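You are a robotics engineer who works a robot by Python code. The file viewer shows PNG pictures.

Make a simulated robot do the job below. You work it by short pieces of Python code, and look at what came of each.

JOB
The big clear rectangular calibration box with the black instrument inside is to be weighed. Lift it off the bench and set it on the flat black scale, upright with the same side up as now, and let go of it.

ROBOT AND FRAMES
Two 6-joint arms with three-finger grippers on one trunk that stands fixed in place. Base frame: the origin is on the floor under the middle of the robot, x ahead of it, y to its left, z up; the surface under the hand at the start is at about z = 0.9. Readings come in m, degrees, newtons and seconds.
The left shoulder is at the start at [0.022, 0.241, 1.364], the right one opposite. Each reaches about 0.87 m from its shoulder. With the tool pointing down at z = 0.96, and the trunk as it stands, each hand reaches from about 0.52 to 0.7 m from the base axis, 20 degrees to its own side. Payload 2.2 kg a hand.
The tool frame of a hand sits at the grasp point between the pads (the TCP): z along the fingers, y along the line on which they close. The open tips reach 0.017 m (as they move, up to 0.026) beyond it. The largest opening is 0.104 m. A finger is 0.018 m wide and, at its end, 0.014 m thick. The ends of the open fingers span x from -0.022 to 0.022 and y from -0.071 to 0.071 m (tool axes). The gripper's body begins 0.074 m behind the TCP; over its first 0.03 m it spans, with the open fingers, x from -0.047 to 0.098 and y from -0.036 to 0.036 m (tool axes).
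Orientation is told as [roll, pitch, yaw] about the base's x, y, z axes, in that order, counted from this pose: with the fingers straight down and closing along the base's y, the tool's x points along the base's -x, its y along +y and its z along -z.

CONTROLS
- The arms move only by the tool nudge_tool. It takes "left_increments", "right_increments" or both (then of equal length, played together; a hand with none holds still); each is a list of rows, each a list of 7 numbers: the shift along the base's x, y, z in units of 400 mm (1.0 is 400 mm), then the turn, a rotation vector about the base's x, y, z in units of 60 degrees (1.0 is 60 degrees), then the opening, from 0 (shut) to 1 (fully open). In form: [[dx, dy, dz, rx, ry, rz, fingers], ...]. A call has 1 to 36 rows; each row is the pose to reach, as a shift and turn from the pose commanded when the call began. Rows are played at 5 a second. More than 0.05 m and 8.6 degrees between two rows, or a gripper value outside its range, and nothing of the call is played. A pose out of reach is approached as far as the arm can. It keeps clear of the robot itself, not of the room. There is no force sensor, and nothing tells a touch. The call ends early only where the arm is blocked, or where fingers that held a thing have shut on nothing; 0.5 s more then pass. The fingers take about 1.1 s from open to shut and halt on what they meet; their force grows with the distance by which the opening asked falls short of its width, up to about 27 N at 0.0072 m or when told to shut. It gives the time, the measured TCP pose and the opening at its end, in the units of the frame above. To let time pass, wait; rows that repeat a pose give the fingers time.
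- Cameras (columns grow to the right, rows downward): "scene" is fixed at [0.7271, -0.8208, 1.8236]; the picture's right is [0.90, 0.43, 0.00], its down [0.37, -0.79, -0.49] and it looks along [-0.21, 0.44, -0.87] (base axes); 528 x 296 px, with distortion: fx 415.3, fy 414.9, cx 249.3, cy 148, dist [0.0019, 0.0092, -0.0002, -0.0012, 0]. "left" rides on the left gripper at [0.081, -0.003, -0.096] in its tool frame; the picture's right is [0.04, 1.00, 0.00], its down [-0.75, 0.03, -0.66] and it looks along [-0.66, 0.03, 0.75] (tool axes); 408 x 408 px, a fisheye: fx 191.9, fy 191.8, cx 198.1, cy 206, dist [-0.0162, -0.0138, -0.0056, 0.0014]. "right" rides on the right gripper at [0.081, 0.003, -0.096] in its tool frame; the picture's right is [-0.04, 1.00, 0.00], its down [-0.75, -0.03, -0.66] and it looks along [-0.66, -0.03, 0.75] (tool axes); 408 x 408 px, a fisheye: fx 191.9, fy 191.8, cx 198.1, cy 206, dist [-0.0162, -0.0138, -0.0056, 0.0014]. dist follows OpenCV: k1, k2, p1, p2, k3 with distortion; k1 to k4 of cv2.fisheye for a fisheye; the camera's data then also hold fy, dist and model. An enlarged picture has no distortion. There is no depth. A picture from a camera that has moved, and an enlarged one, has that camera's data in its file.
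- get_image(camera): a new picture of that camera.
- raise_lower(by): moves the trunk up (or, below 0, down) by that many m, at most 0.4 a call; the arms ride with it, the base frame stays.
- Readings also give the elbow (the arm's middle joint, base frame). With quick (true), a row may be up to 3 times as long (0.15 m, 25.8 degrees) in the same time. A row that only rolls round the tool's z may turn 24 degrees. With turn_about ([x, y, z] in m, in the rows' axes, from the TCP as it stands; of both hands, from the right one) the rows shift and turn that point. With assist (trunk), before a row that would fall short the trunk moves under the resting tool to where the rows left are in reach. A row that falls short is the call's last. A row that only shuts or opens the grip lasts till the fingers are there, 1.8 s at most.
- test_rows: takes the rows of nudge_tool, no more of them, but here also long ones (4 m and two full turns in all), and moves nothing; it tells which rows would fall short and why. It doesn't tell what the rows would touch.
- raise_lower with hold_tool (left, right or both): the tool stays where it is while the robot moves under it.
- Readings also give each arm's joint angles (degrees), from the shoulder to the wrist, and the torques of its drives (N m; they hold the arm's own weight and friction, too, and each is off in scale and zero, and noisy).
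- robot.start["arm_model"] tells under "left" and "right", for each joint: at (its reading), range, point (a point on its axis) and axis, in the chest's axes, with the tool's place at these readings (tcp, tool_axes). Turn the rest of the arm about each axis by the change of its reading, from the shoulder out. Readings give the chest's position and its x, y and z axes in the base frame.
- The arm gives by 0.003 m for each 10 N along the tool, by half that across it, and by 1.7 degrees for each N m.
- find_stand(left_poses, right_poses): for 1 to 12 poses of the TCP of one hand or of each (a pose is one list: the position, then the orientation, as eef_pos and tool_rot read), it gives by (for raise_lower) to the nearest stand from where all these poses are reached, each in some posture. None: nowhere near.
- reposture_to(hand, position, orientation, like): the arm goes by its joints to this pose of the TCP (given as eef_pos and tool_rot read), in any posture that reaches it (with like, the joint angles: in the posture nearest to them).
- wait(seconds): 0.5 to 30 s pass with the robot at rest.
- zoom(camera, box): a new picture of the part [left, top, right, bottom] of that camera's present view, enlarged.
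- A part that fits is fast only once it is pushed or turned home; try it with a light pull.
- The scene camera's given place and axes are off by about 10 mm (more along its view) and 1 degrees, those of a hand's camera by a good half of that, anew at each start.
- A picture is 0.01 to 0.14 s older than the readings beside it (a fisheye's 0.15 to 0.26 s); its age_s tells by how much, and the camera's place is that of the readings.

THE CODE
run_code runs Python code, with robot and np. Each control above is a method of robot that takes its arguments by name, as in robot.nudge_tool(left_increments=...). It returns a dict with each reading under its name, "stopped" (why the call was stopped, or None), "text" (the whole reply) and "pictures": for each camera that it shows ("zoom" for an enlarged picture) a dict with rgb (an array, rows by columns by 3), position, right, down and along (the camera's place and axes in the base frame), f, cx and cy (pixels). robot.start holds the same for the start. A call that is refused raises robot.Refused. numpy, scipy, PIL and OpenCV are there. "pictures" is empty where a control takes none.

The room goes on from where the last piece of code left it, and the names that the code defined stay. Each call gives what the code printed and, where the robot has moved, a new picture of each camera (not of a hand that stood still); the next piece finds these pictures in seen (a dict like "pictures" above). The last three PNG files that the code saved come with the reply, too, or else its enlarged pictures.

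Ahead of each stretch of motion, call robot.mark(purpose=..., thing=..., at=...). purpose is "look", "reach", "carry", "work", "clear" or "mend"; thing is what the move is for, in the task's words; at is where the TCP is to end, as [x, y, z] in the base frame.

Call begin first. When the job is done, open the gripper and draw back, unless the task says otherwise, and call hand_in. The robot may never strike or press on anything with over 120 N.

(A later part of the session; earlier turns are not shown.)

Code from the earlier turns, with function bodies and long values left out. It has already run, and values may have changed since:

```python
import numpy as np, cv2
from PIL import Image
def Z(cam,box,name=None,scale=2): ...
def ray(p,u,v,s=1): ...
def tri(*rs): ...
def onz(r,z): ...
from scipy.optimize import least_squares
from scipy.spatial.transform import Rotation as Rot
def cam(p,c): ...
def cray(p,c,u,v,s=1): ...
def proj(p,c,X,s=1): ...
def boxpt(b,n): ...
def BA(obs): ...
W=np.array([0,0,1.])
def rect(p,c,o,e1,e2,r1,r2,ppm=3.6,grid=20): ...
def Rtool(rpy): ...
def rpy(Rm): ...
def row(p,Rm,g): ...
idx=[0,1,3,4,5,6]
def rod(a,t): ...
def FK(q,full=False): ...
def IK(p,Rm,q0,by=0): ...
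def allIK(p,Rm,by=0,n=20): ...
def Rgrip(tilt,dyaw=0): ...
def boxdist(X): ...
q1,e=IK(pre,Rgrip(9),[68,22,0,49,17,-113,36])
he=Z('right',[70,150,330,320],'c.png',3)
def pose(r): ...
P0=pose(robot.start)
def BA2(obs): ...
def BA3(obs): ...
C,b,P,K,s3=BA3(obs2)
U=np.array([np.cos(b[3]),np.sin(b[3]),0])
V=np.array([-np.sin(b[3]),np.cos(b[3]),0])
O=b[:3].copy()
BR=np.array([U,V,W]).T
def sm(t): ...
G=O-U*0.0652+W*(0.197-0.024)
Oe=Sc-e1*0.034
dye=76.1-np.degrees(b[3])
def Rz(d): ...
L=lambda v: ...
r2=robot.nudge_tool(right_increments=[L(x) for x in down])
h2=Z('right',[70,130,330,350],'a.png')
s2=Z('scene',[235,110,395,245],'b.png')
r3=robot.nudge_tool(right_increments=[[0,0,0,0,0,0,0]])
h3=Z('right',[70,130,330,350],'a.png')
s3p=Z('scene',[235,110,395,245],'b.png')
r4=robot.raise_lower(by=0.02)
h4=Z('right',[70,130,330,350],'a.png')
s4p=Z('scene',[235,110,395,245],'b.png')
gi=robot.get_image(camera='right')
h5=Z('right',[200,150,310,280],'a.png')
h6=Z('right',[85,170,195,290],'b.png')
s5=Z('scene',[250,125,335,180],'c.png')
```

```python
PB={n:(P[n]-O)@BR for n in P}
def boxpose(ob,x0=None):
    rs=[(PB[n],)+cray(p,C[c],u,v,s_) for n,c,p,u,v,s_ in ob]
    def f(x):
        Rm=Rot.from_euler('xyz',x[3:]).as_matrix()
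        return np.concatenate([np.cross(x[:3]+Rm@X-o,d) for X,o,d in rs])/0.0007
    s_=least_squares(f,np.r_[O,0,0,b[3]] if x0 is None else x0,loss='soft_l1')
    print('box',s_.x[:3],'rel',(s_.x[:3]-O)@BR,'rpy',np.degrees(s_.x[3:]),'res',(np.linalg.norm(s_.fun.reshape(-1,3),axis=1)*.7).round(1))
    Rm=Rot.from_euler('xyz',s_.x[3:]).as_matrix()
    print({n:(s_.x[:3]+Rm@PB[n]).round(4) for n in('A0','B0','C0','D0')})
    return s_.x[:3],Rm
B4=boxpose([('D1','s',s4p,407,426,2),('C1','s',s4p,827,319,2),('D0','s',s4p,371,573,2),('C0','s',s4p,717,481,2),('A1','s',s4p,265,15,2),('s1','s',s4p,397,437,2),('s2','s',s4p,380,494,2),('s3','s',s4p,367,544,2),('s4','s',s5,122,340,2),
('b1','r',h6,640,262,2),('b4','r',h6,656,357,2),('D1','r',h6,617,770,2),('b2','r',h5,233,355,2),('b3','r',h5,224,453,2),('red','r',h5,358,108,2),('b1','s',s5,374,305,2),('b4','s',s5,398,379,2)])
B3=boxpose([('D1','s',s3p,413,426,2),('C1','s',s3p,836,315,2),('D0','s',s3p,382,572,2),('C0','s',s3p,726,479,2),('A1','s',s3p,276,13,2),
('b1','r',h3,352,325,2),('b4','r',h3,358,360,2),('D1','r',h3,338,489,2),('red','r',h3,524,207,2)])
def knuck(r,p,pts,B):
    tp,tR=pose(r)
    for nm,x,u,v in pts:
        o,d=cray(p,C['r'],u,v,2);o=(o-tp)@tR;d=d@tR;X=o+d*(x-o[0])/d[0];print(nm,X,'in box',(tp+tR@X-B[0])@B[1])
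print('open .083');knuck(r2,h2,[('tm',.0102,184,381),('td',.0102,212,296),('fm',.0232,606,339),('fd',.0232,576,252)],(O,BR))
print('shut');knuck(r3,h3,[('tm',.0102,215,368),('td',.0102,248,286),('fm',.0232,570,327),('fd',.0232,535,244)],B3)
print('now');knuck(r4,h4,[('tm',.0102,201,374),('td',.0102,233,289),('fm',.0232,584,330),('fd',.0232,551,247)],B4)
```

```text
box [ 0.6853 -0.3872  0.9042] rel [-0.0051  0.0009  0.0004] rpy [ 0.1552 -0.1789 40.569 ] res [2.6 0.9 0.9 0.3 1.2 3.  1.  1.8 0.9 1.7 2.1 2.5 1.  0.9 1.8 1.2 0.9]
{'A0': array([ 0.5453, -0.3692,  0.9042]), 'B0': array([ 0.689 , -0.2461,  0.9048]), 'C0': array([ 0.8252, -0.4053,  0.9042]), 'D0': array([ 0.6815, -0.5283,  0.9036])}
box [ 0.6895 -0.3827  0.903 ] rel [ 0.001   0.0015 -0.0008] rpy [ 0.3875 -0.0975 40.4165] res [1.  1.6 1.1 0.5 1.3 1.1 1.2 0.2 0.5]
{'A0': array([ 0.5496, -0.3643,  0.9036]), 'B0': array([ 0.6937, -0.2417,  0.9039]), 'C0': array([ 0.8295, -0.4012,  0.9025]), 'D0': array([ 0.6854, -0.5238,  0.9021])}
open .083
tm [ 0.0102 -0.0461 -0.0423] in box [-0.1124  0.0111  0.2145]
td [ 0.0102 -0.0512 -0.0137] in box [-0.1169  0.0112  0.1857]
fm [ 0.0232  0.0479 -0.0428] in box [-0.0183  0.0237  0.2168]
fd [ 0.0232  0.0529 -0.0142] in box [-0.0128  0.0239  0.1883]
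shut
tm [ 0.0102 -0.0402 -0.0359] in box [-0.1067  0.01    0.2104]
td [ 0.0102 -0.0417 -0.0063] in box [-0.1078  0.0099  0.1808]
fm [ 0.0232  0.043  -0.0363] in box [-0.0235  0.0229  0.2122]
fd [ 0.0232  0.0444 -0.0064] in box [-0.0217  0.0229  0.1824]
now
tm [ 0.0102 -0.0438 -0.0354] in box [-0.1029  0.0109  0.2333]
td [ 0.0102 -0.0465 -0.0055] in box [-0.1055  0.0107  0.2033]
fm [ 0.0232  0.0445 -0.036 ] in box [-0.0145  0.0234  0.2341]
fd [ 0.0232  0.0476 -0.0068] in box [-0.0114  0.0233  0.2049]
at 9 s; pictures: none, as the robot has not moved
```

```python
def toolpose(p):
    o0,R0_=cam(robot.start['pictures']['right'],np.zeros(6));o,Rm=cam(p,np.zeros(6))
    D=Rm@R0_.T;return o+D@(P0[0]-o0),D@P0[1]
for nm,p in (('he',he),('h2',h2),('h3',h3),('h4',h4),('h5',h5),('h6',h6)):
    t=toolpose(p);print(nm,t[0],rpy(t[1]))
s6=Z('scene',[235,110,395,245],'a.png')
h7=Z('right',[70,130,330,350],'b.png')
l7=Z('left',[0,165,30,235],'c.png')
```

```text
he [ 0.632  -0.4407  1.1835] [  9.0734  -0.1675 -49.3241]
h2 [ 0.6393 -0.4273  1.0779] [  1.2375   0.269  -49.7892]
h3 [ 0.6398 -0.4266  1.0769] [  1.1844   0.2685 -49.7108]
h4 [ 0.6395 -0.4265  1.099 ] [  1.2156  -0.1361 -49.5867]
h5 [ 0.636  -0.4283  1.0991] [  1.1535   0.1407 -49.7556]
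h6 [ 0.636  -0.4283  1.0991] [  1.1535   0.1407 -49.7556]
at 9 s; pictures: a.png, b.png, c.png
```

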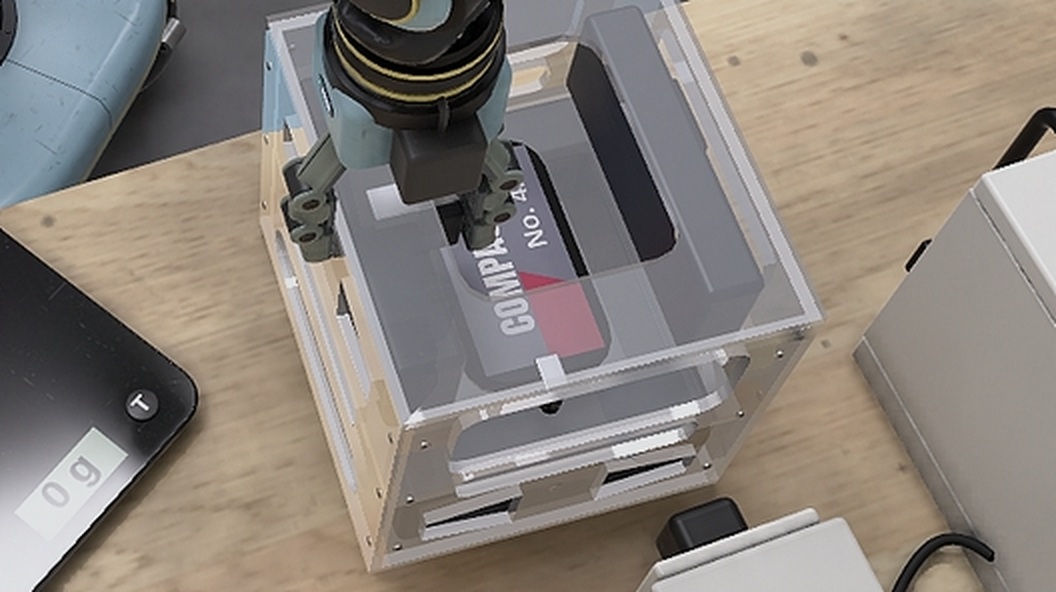

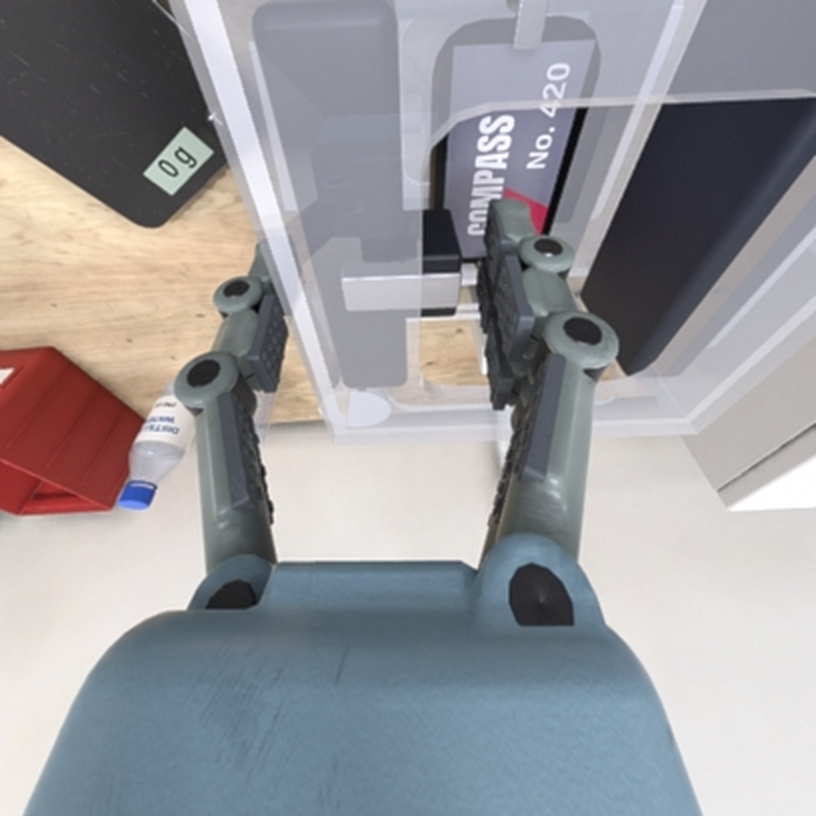

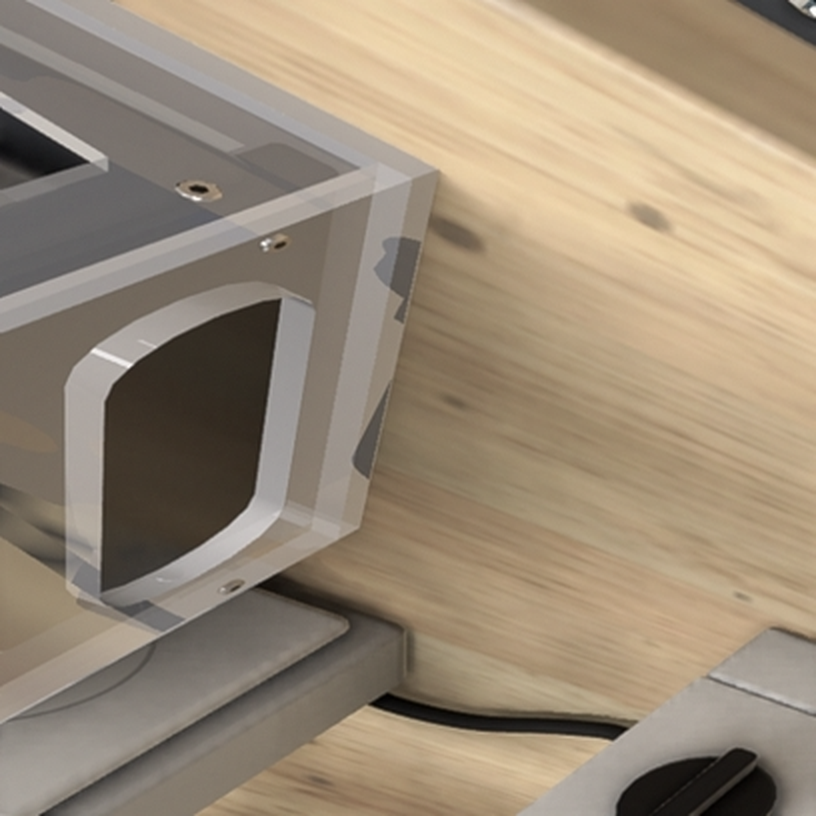

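```python
def ana(p,q,name,s_=2):
    a=cv2.cvtColor(p['rgb'],cv2.COLOR_RGB2GRAY);c=cv2.cvtColor(q['rgb'],cv2.COLOR_RGB2GRAY)
    im=Image.fromarray(np.dstack([a,c,c]));im.resize((im.width*s_,im.height*s_),Image.LANCZOS).save(name)
ana(h4,h7,'a.png');ana(s2,s6,'b.png',3);ana(h3,h7,'c.png')
```

```text
at 9 s; pictures: a.png, b.png, c.png
```

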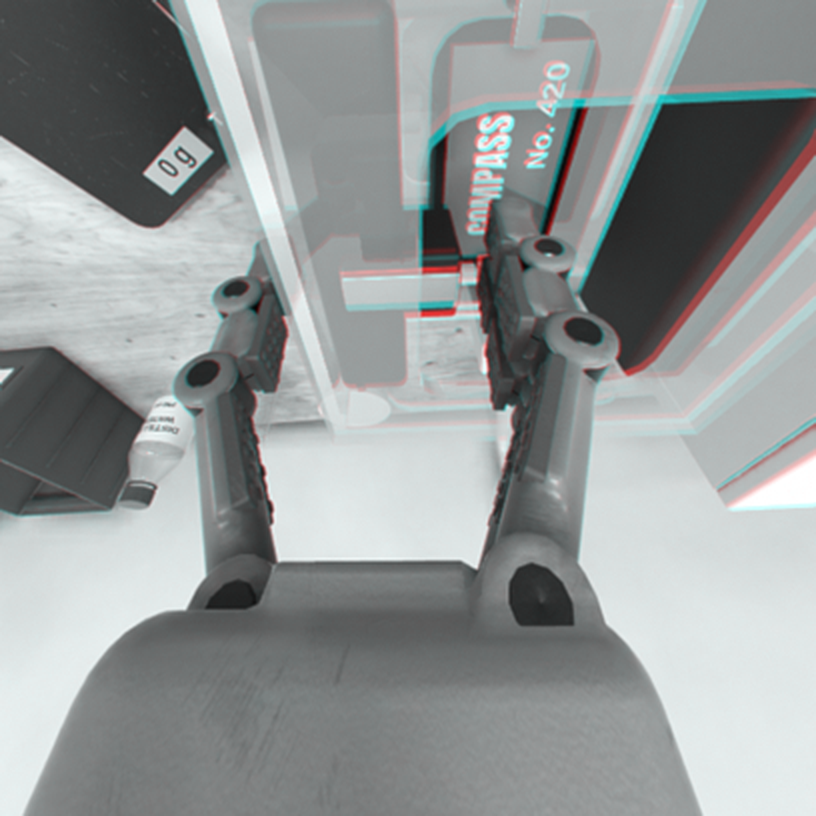

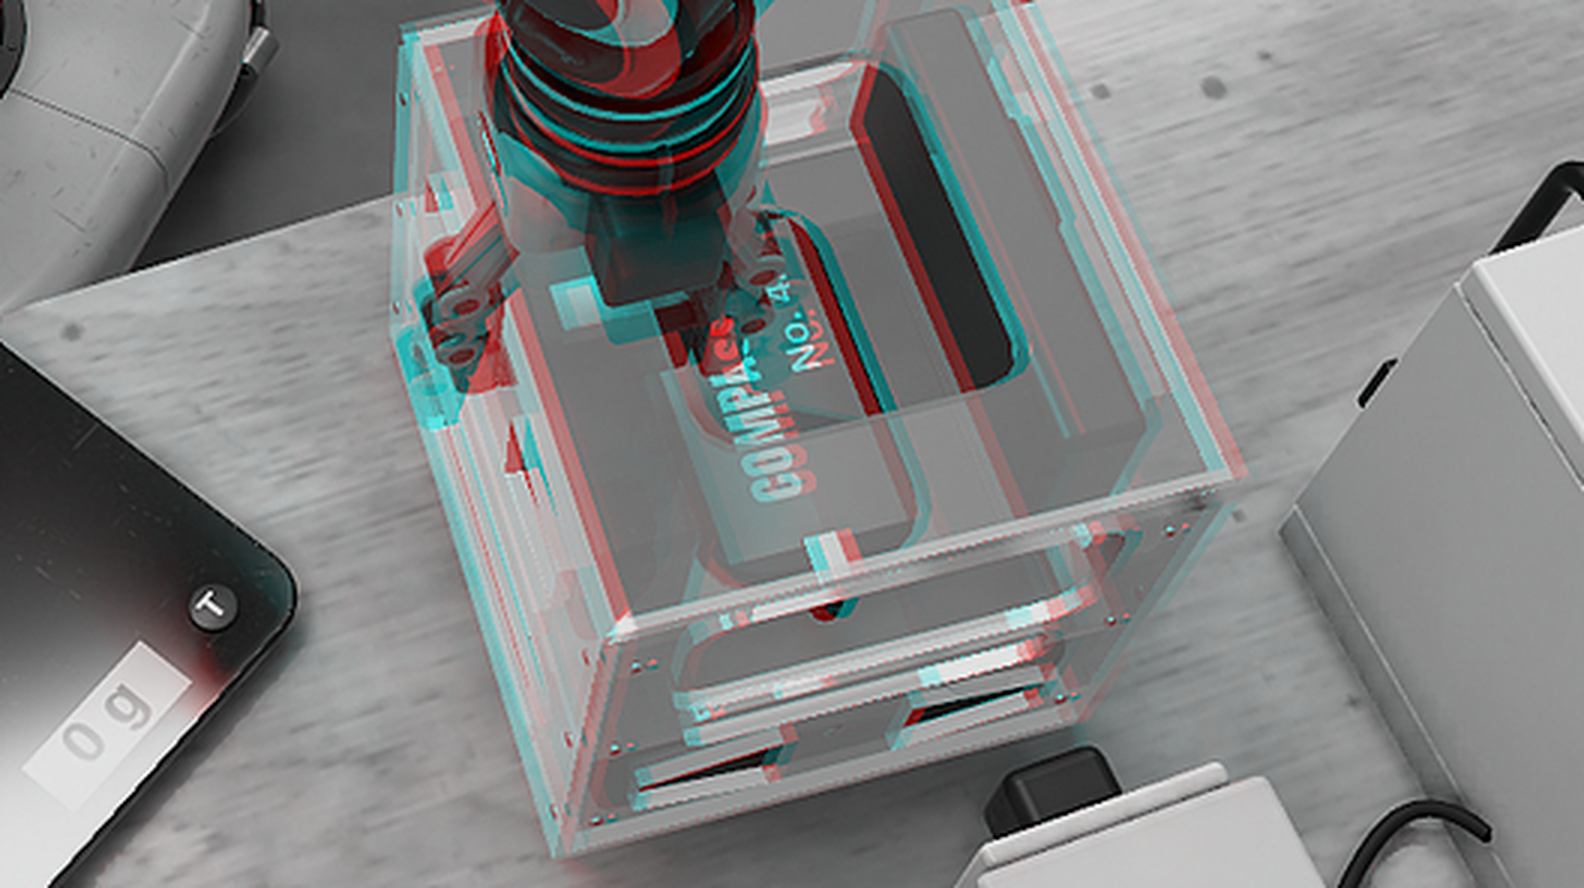

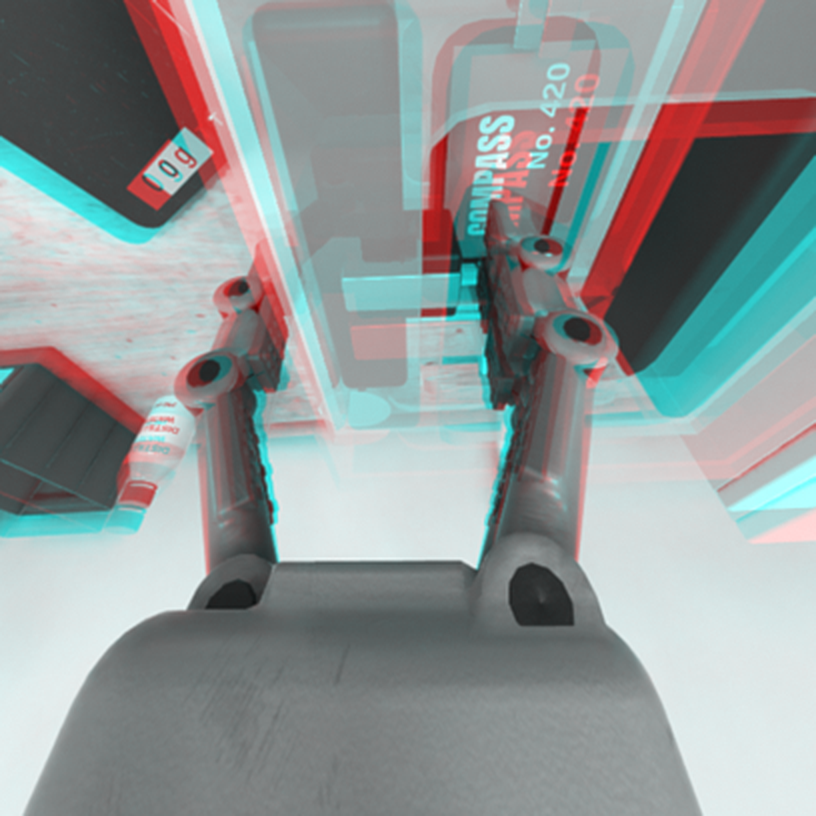

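```python
r5=robot.wait(seconds=0.5);print(r5['text'])
h8=Z('right',[70,130,330,350],'a.png');s8=Z('scene',[235,110,395,245],'b.png')
ana(h7,h8,'c.png')
```

```text
time_s: 9.7
left_eef_pos: [0.614, 0.2399, 1.0929]
left_tool_rot: [0.1, 0.0, 0.0]
left_width: 0.1043
left_joint angles: [53.2, 0.0, 0.0, 61.9, 0.0, -114.7, 0.0]
left_joint torques: [20.95, 0.17, -0.81, 8.15, -0.08, -0.26, -0.25]
left_elbow: [0.3127, 0.2441, 1.1994]
right_eef_pos: [0.6379, -0.4282, 1.0989]
right_tool_rot: [0.8, 0.0, -49.7]
right_width: 0.0586
right_joint angles: [65.4, 17.8, 0.0, 36.2, 8.2, -101.7, 35.2]
right_joint torques: [18.41, -1.0, 0.29, 5.87, 1.9, 0.92, 0.09]
right_elbow: [0.3326, -0.3475, 1.2747]
trunk travel left (down, up): [-0.576, 0.166]
chest position: [0.0018, -0.0006, 1.3842]
chest axes: [[1.0, -0.0002, -0.0066], [0.0002, 1.0, 0.0007], [0.0066, -0.0007, 1.0]]
at 10 s; pictures: scene, a.png, b.png, c.png
```

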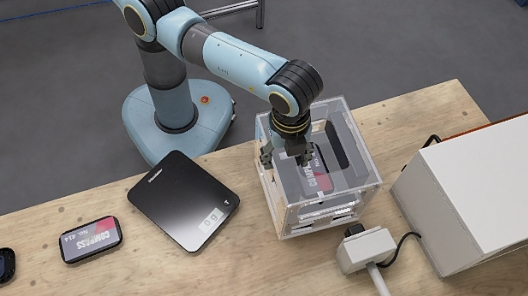

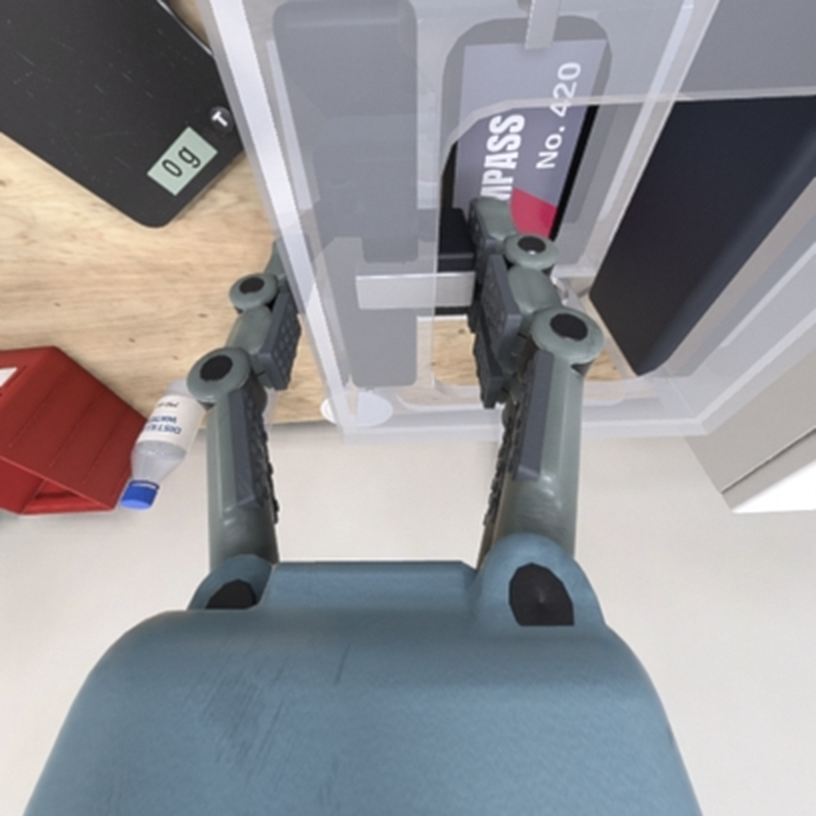

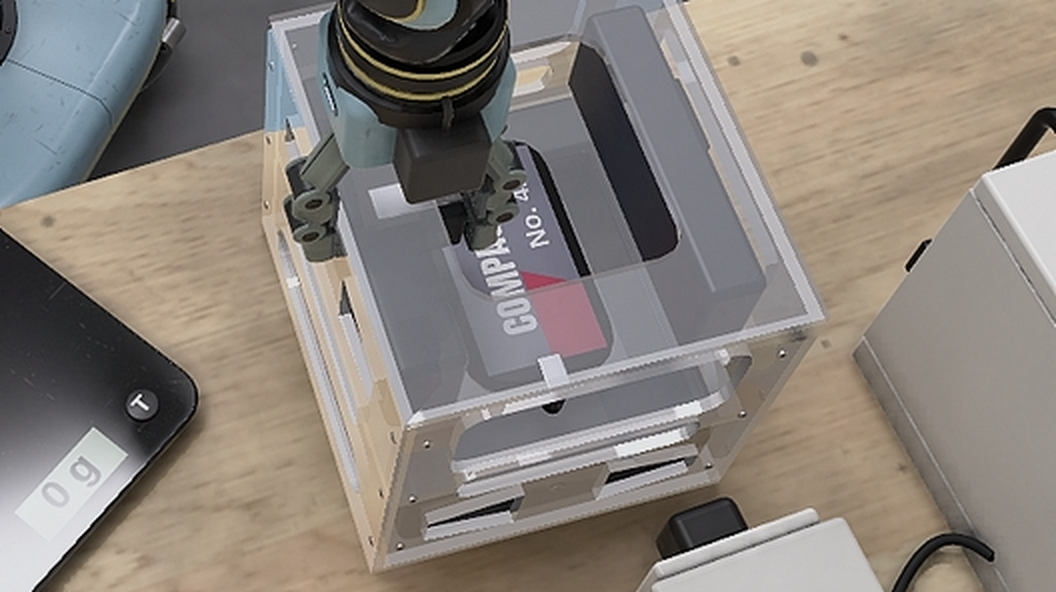

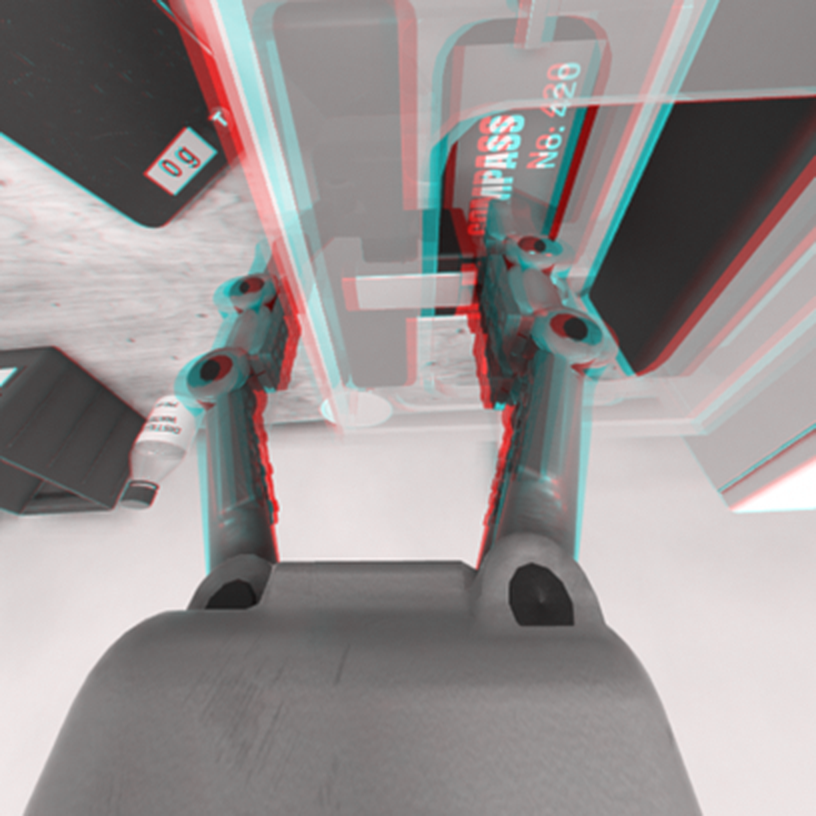

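```python
def wrench(r,ref,w=(0.4,0.5,0.25,0.08,0.08,0.05)):
    q=r['right_joint angles'];p,Rm,pts,axs=FK(q,True)
    J=np.array([np.r_[np.cross(axs[i],p-pts[i]),axs[i]] for i in idx])
    dt=(np.array(r['right_joint torques'])-np.array(ref['right_joint torques']))[idx]
    w=np.array(w);A=np.vstack([J/w[:,None],np.diag([1/15]*3+[1/0.7]*3)])
    x=np.linalg.lstsq(A,np.r_[dt/w,np.zeros(6)],rcond=None)[0]
    print('dt',dt,'F(uvz)',x[:3]@BR,'M',x[3:]@BR)
for r_ in (r3,r4,r5): wrench(r_,r2)
for p in (h3,h4,h5,h7,h8,s4p,s6,s8): print(p['age_s'])
ana(s2,s8,'a.png',2);ana(s4p,s6,'b.png',2);h9=Z('right',[180,150,310,280],'c.png')
```

```text
dt [-1.47 -0.64 -0.05 -0.09 -0.63  0.  ] F(uvz) [-2.7054  5.8904 -0.0185] M [-0.792  -0.1391 -0.0151]
dt [ 3.   -2.27  1.43  0.72  0.53  0.01] F(uvz) [ 4.8119 -0.6329  3.1039] M [ 0.1263  0.1153 -0.0095]
dt [ 0.01 -3.63  0.33  1.81  0.91 -0.02] F(uvz) [ 5.3425  0.5867 -2.3535] M [ 0.1793 -0.8929  0.0217]
0.193
0.195
0.197
0.197
0.175
0.024
0.024
0.036
at 10 s; pictures: a.png, b.png, c.png
```

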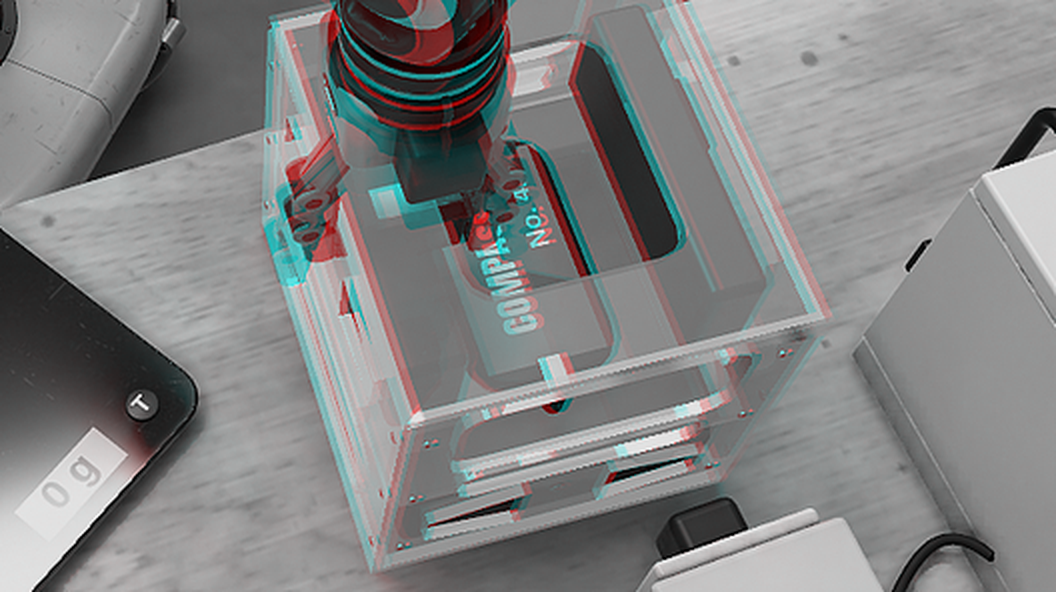

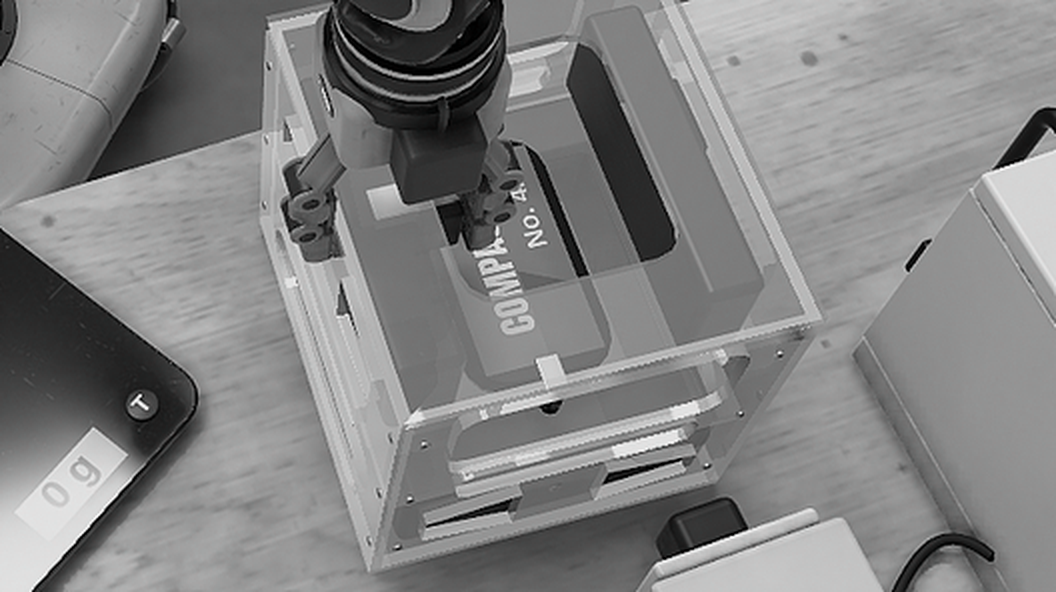

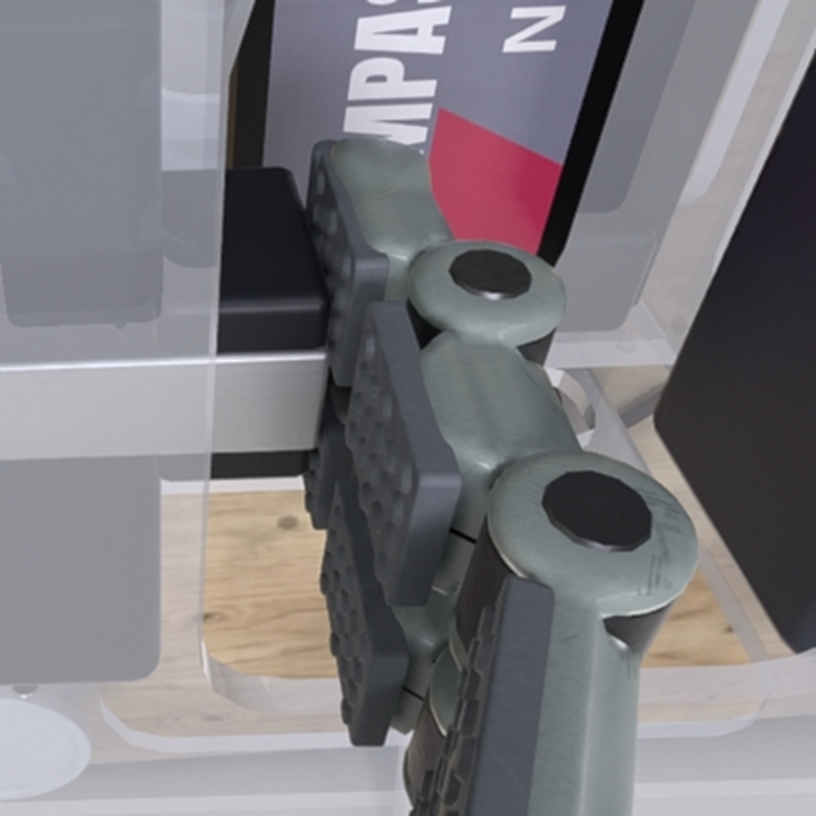

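```python
s9=Z('scene',[250,125,335,180],'a.png')
ana(s5,s9,'b.png')
tp,tR=np.array([0.639,-0.4275,1.099]),Rgrip(1)
for nm,x,u,v in (('tm',-.0102,236,340),('td',-.0102,229,420),('fm',-.0232,724,293),('fd',-.0232,709,373)):
    o,d=cray(s5,C['s'],u,v,2);X=onz((o,d),tp[2]+(0.036 if nm[1]=='m' else 0.0063));print(nm,(X-tp)@tR)
def shift(p,q,u,v,w=14):
    a=cv2.cvtColor(p['rgb'],cv2.COLOR_RGB2GRAY);c=cv2.cvtColor(q['rgb'],cv2.COLOR_RGB2GRAY)
    pt=np.array([[[u/2,v/2]]],np.float32);n,_,_=cv2.calcOpticalFlowPyrLK(a,c,pt,None,winSize=(w,w),maxLevel=1);return ((n-pt)*2).ravel().round(1)
for nm,u,v in (('D1',425,415),('C1',810,308),('red',600,335),('low-l',500,515),('low-r',625,478),('win',678,240)):
    print(nm,shift(s2,s3p,u,v),shift(s2,s6,u,v),shift(s2,s8,u,v))
```

```text
tm [-0.0103 -0.0452 -0.0368]
td [-0.0102 -0.0459 -0.0071]
fm [-0.0232  0.0385 -0.0353]
fd [-0.0232  0.0392 -0.0056]
D1 [-0.5  0.2] [-11.4   2. ] [-9.   1.8]
C1 [-0.8  0.2] [-10.9   2.2] [-8.3  2. ]
red [-0.6  0.2] [-9.7  2. ] [-7.7  1.8]
low-l [-0.6  0.1] [-8.9  1.7] [-7.7  1.6]
low-r [-0.5  0.1] [-9.3  2. ] [-7.3  1.8]
win [-0.7  0.2] [-10.7   2.1] [-8.3  1.9]
at 10 s; pictures: a.png, b.png
```

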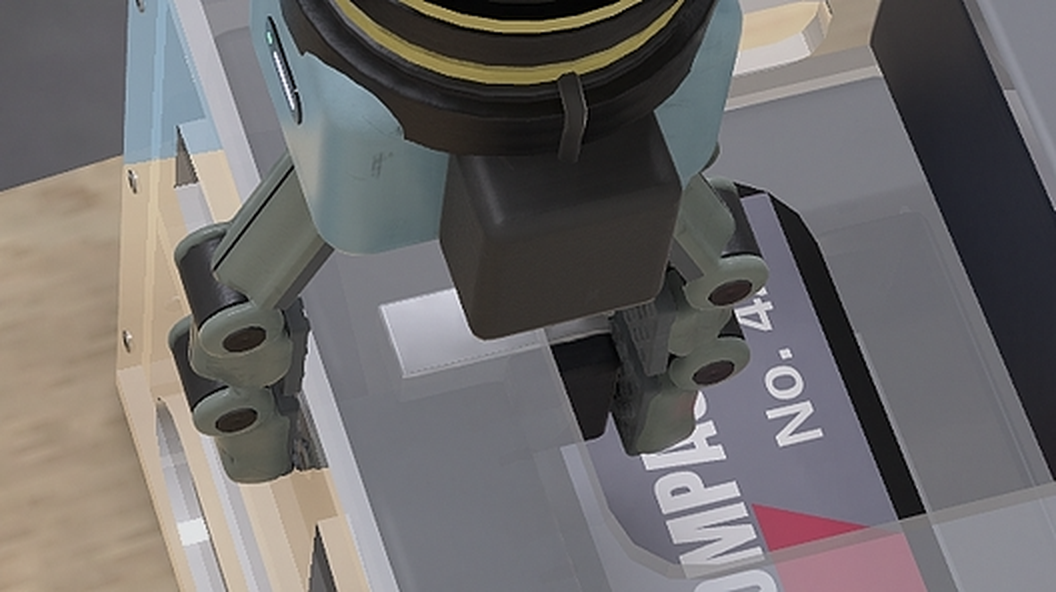

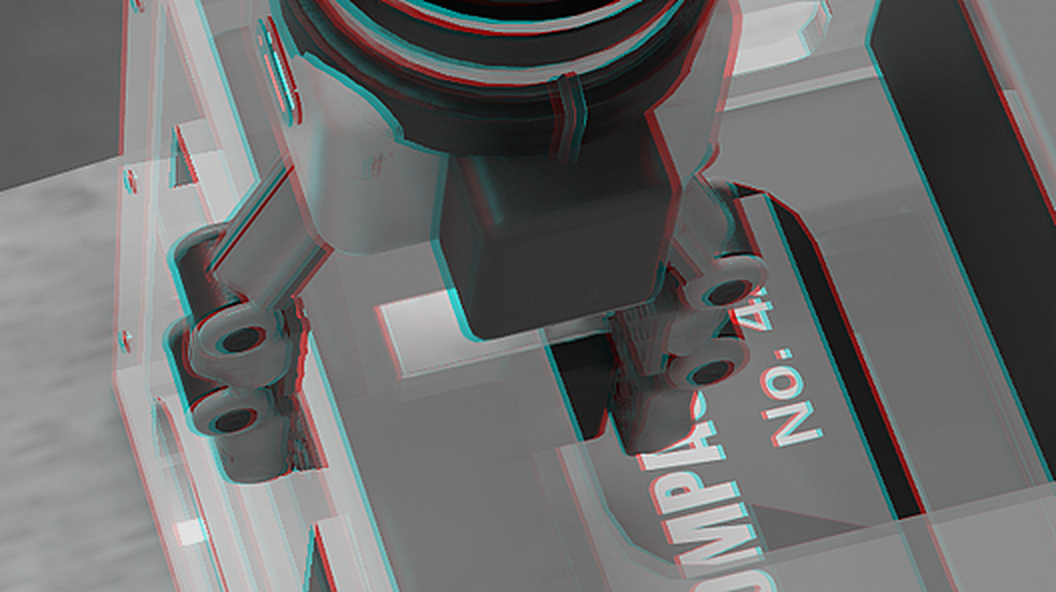

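```python
O1=O-U*0.0038
G1=O1-U*0.0655+W*(0.197-0.032)
print(G1)
for by in (0.045,0.055,0.065):
    q,e=IK(G1,Rgrip(1.5),q1,by);print(by,q.round(1),e)
    o=[]
    for t in np.linspace(0,1,9):
        c=O1+(Oe-O1)*t;c[2]=O[2]+0.04
        q,e=IK(c+Rz(dye*t)@(G1-O1),Rgrip(4,dye*t),q,by);o.append(round(float(q[5]),1))
    print(o)
```

```text
[ 0.637  -0.4296  1.0688]
0.045 [ 62.7  17.9   0.   31.7   9.5 -94.2  34.4] 1.412758319500859e-05
[-100.7, -106.3, -109.9, -112.0, -112.7, -112.1, -109.9, -105.6, -98.5]
0.055 [ 62.8  17.7   0.   29.7   9.4 -92.3  34.2] 1.395551210127064e-05
[-99.3, -105.0, -108.6, -110.7, -111.5, -110.9, -108.7, -104.6, -97.8]
0.065 [ 63.2  17.6   0.   27.3   9.2 -90.2  34. ] 1.3730077572696898e-05
[-97.8, -103.7, -107.3, -109.4, -110.2, -109.7, -107.6, -103.6, -97.1]
at 10 s; pictures: none, as the robot has not moved
```

```python
robot.mark(purpose='mend',thing='clear calibration box',at=L(G1))
d=-U*0.0035-W*0.029
rows=[[0,0,0,0,0,0,0.76]]+[L(np.r_[d*sm(t)/0.4,0,0,0,0.76]) for t in (0.25,0.5,0.75,1)]
r6=robot.nudge_tool(right_increments=rows);print(r6['stopped'],r6['right_eef_pos'],r6['right_width'],r6['right_joint torques'])
r7=robot.raise_lower(by=0.03,hold_tool='right');print(r7['text'])
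h10=Z('right',[70,130,330,350],'a.png');s10=Z('scene',[235,110,395,245],'b.png');s11=Z('scene',[250,130,335,185],'c.png')
```

```text
None [0.6364, -0.4288, 1.0673] 0.0788 [18.0, 2.68, 0.65, 6.04, 0.15, 0.03, -0.02]
time_s: 12.4
left_eef_pos: [0.6145, 0.2417, 1.1227]
left_tool_rot: [0.0, 0.1, 0.0]
left_width: 0.1043
left_joint angles: [53.3, 0.0, 0.0, 61.6, 0.0, -114.7, 0.0]
left_joint torques: [20.92, 1.11, -0.65, 8.9, -0.03, -0.36, -0.22]
left_elbow: [0.3141, 0.2433, 1.2319]
right_eef_pos: [0.6363, -0.4285, 1.0668]
right_tool_rot: [0.9, 0.2, -49.6]
right_width: 0.0788
right_joint angles: [63.7, 17.3, 0.0, 28.6, 8.5, -92.5, 34.5]
right_joint torques: [18.18, 2.83, 0.14, 6.21, -0.01, -0.1, 0.07]
right_elbow: [0.3278, -0.3422, 1.2938]
trunk travel left (down, up): [-0.606, 0.136]
chest position: [0.0014, -0.0002, 1.4126]
chest axes: [[1.0, 0.0, -0.0047], [0.0, 1.0, 0.0001], [0.0047, -0.0001, 1.0]]
at 12 s; pictures: scene, right, left, a.png, b.png, c.png
```

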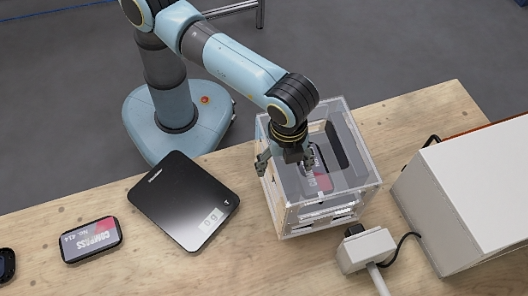

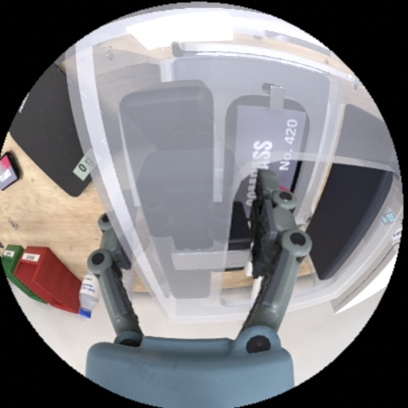

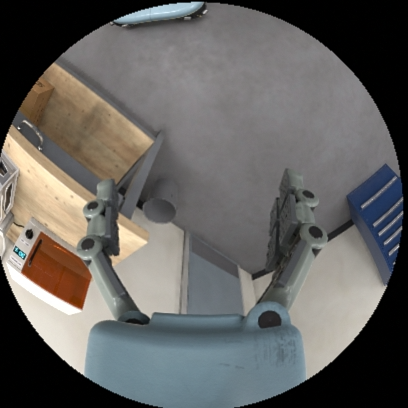

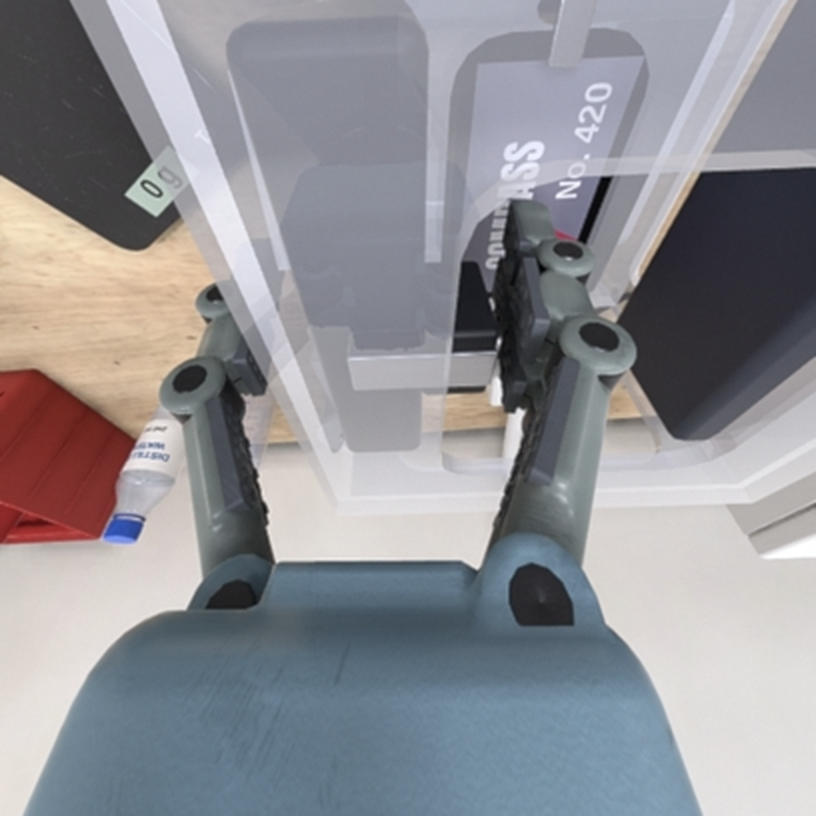

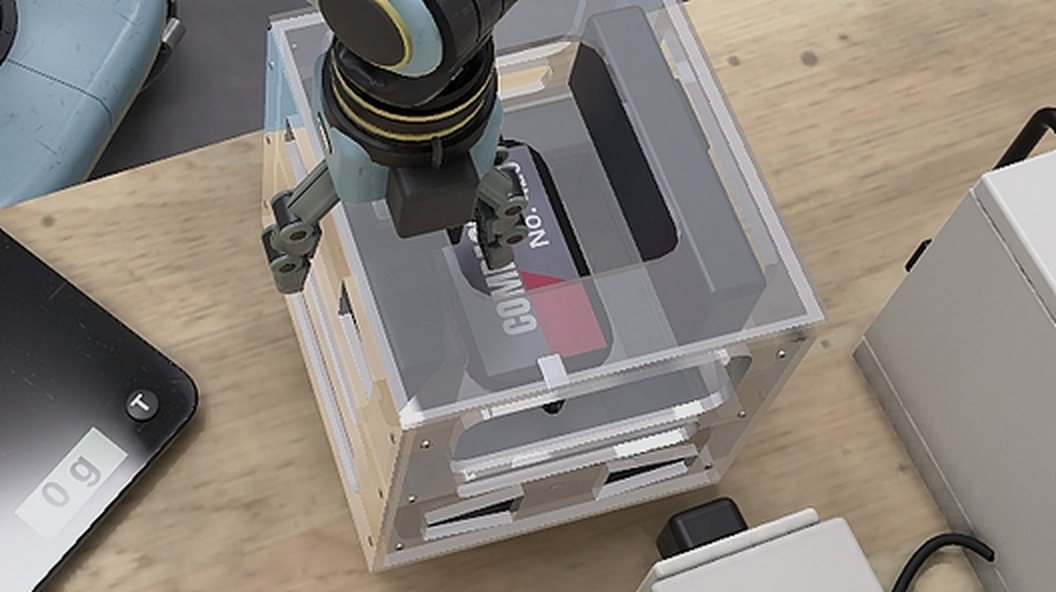

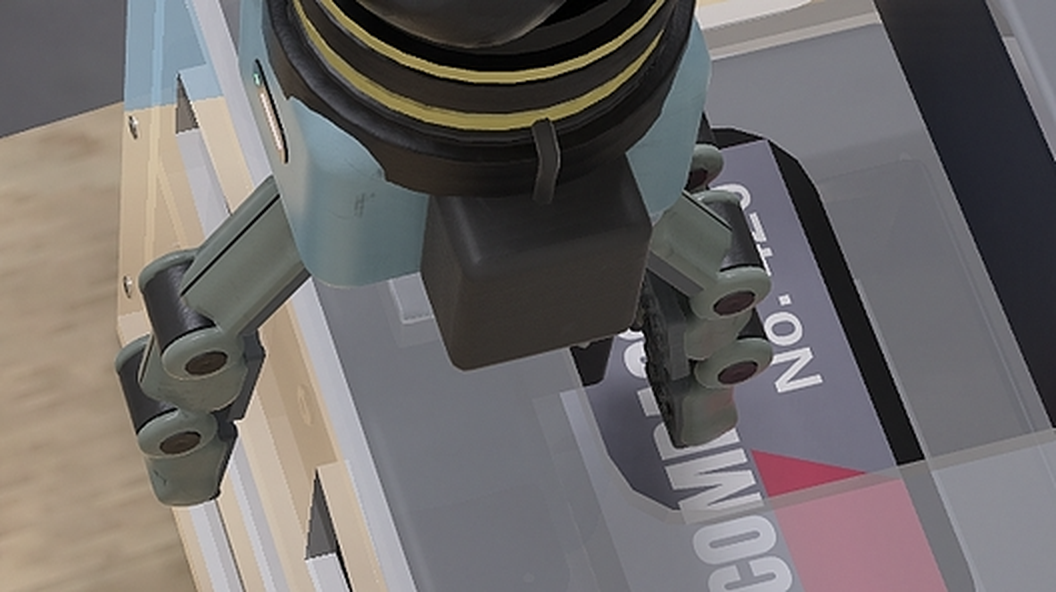

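```python
r8=robot.nudge_tool(right_increments=[[0,0,0,0,0,0,0]]);print(r8['stopped'],r8['right_eef_pos'],r8['right_tool_rot'],r8['right_width']);wrench(r8,r7)
h11=Z('right',[70,130,330,350])
if 0.054<r8['right_width']<0.063:
    robot.mark(purpose='carry',thing='clear calibration box',at=L(G1+W*0.012))
    rows=[L(np.r_[W*0.012*sm(t)/0.4,-V*1.5*sm(t)/60,0]) for t in np.linspace(0.2,1,5)]
    r9=robot.nudge_tool(right_increments=rows);print(r9['text']);wrench(r9,r7)
    h12=Z('right',[70,130,330,350]);s12=Z('scene',[235,110,395,245],'a.png')
    ana(h11,h12,'b.png');ana(s10,s12,'c.png')
    for nm,u,v in (('D1',418,415),('C1',803,310),('red',593,335),('low-l',493,515),('low-r',618,478),('win',670,240)): print(nm,shift(s10,s12,u,v))
```

```text
None [0.6362, -0.4292, 1.0671] [0.6, 0.0, -49.6] 0.0607
dt [ 0.57 -0.32  0.17  0.5   0.06  0.01] F(uvz) [ 0.589  -0.2377  0.4167] M [ 0.2806 -0.3161 -0.0102]
time_s: 15.4
left_eef_pos: [0.6161, 0.2398, 1.123]
left_tool_rot: [0.1, 0.2, 0.1]
left_width: 0.1043
left_joint angles: [53.3, 0.0, 0.0, 61.6, 0.0, -114.8, 0.0]
left_joint torques: [20.43, 0.56, -0.78, 8.65, -0.05, -0.22, -0.26]
left_elbow: [0.3141, 0.2433, 1.2319]
right_eef_pos: [0.6355, -0.4286, 1.0735]
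right_tool_rot: [0.4, 0.4, -49.7]
right_width: 0.0607
right_joint angles: [63.0, 17.4, 0.0, 31.1, 8.3, -94.8, 34.9]
right_joint torques: [28.53, 2.6, 0.68, 10.66, 1.64, 0.85, 0.02]
right_elbow: [0.3259, -0.3432, 1.2901]
right joints allow a turn about the tool's z of: [130.0, -200.0]
trunk travel left (down, up): [-0.606, 0.136]
chest position: [0.0024, -0.0016, 1.4129]
chest axes: [[1.0, 0.0, -0.0062], [0.0, 1.0, 0.001], [0.0062, -0.001, 1.0]]
dt [10.35 -0.23  4.45  1.65  0.95 -0.05] F(uvz) [ 5.6065 -6.0116 12.1786] M [ 1.4174 -0.6852  0.0468]
D1 [-13.1  -3. ]
C1 [-0.3 -3.8]
red [-2.5 -4.1]
low-l [-5.1 -3.1]
low-r [-3.4 -3.1]
win [-0.3 -4.4]
at 15 s; pictures: scene, right, a.png, b.png, c.png
```

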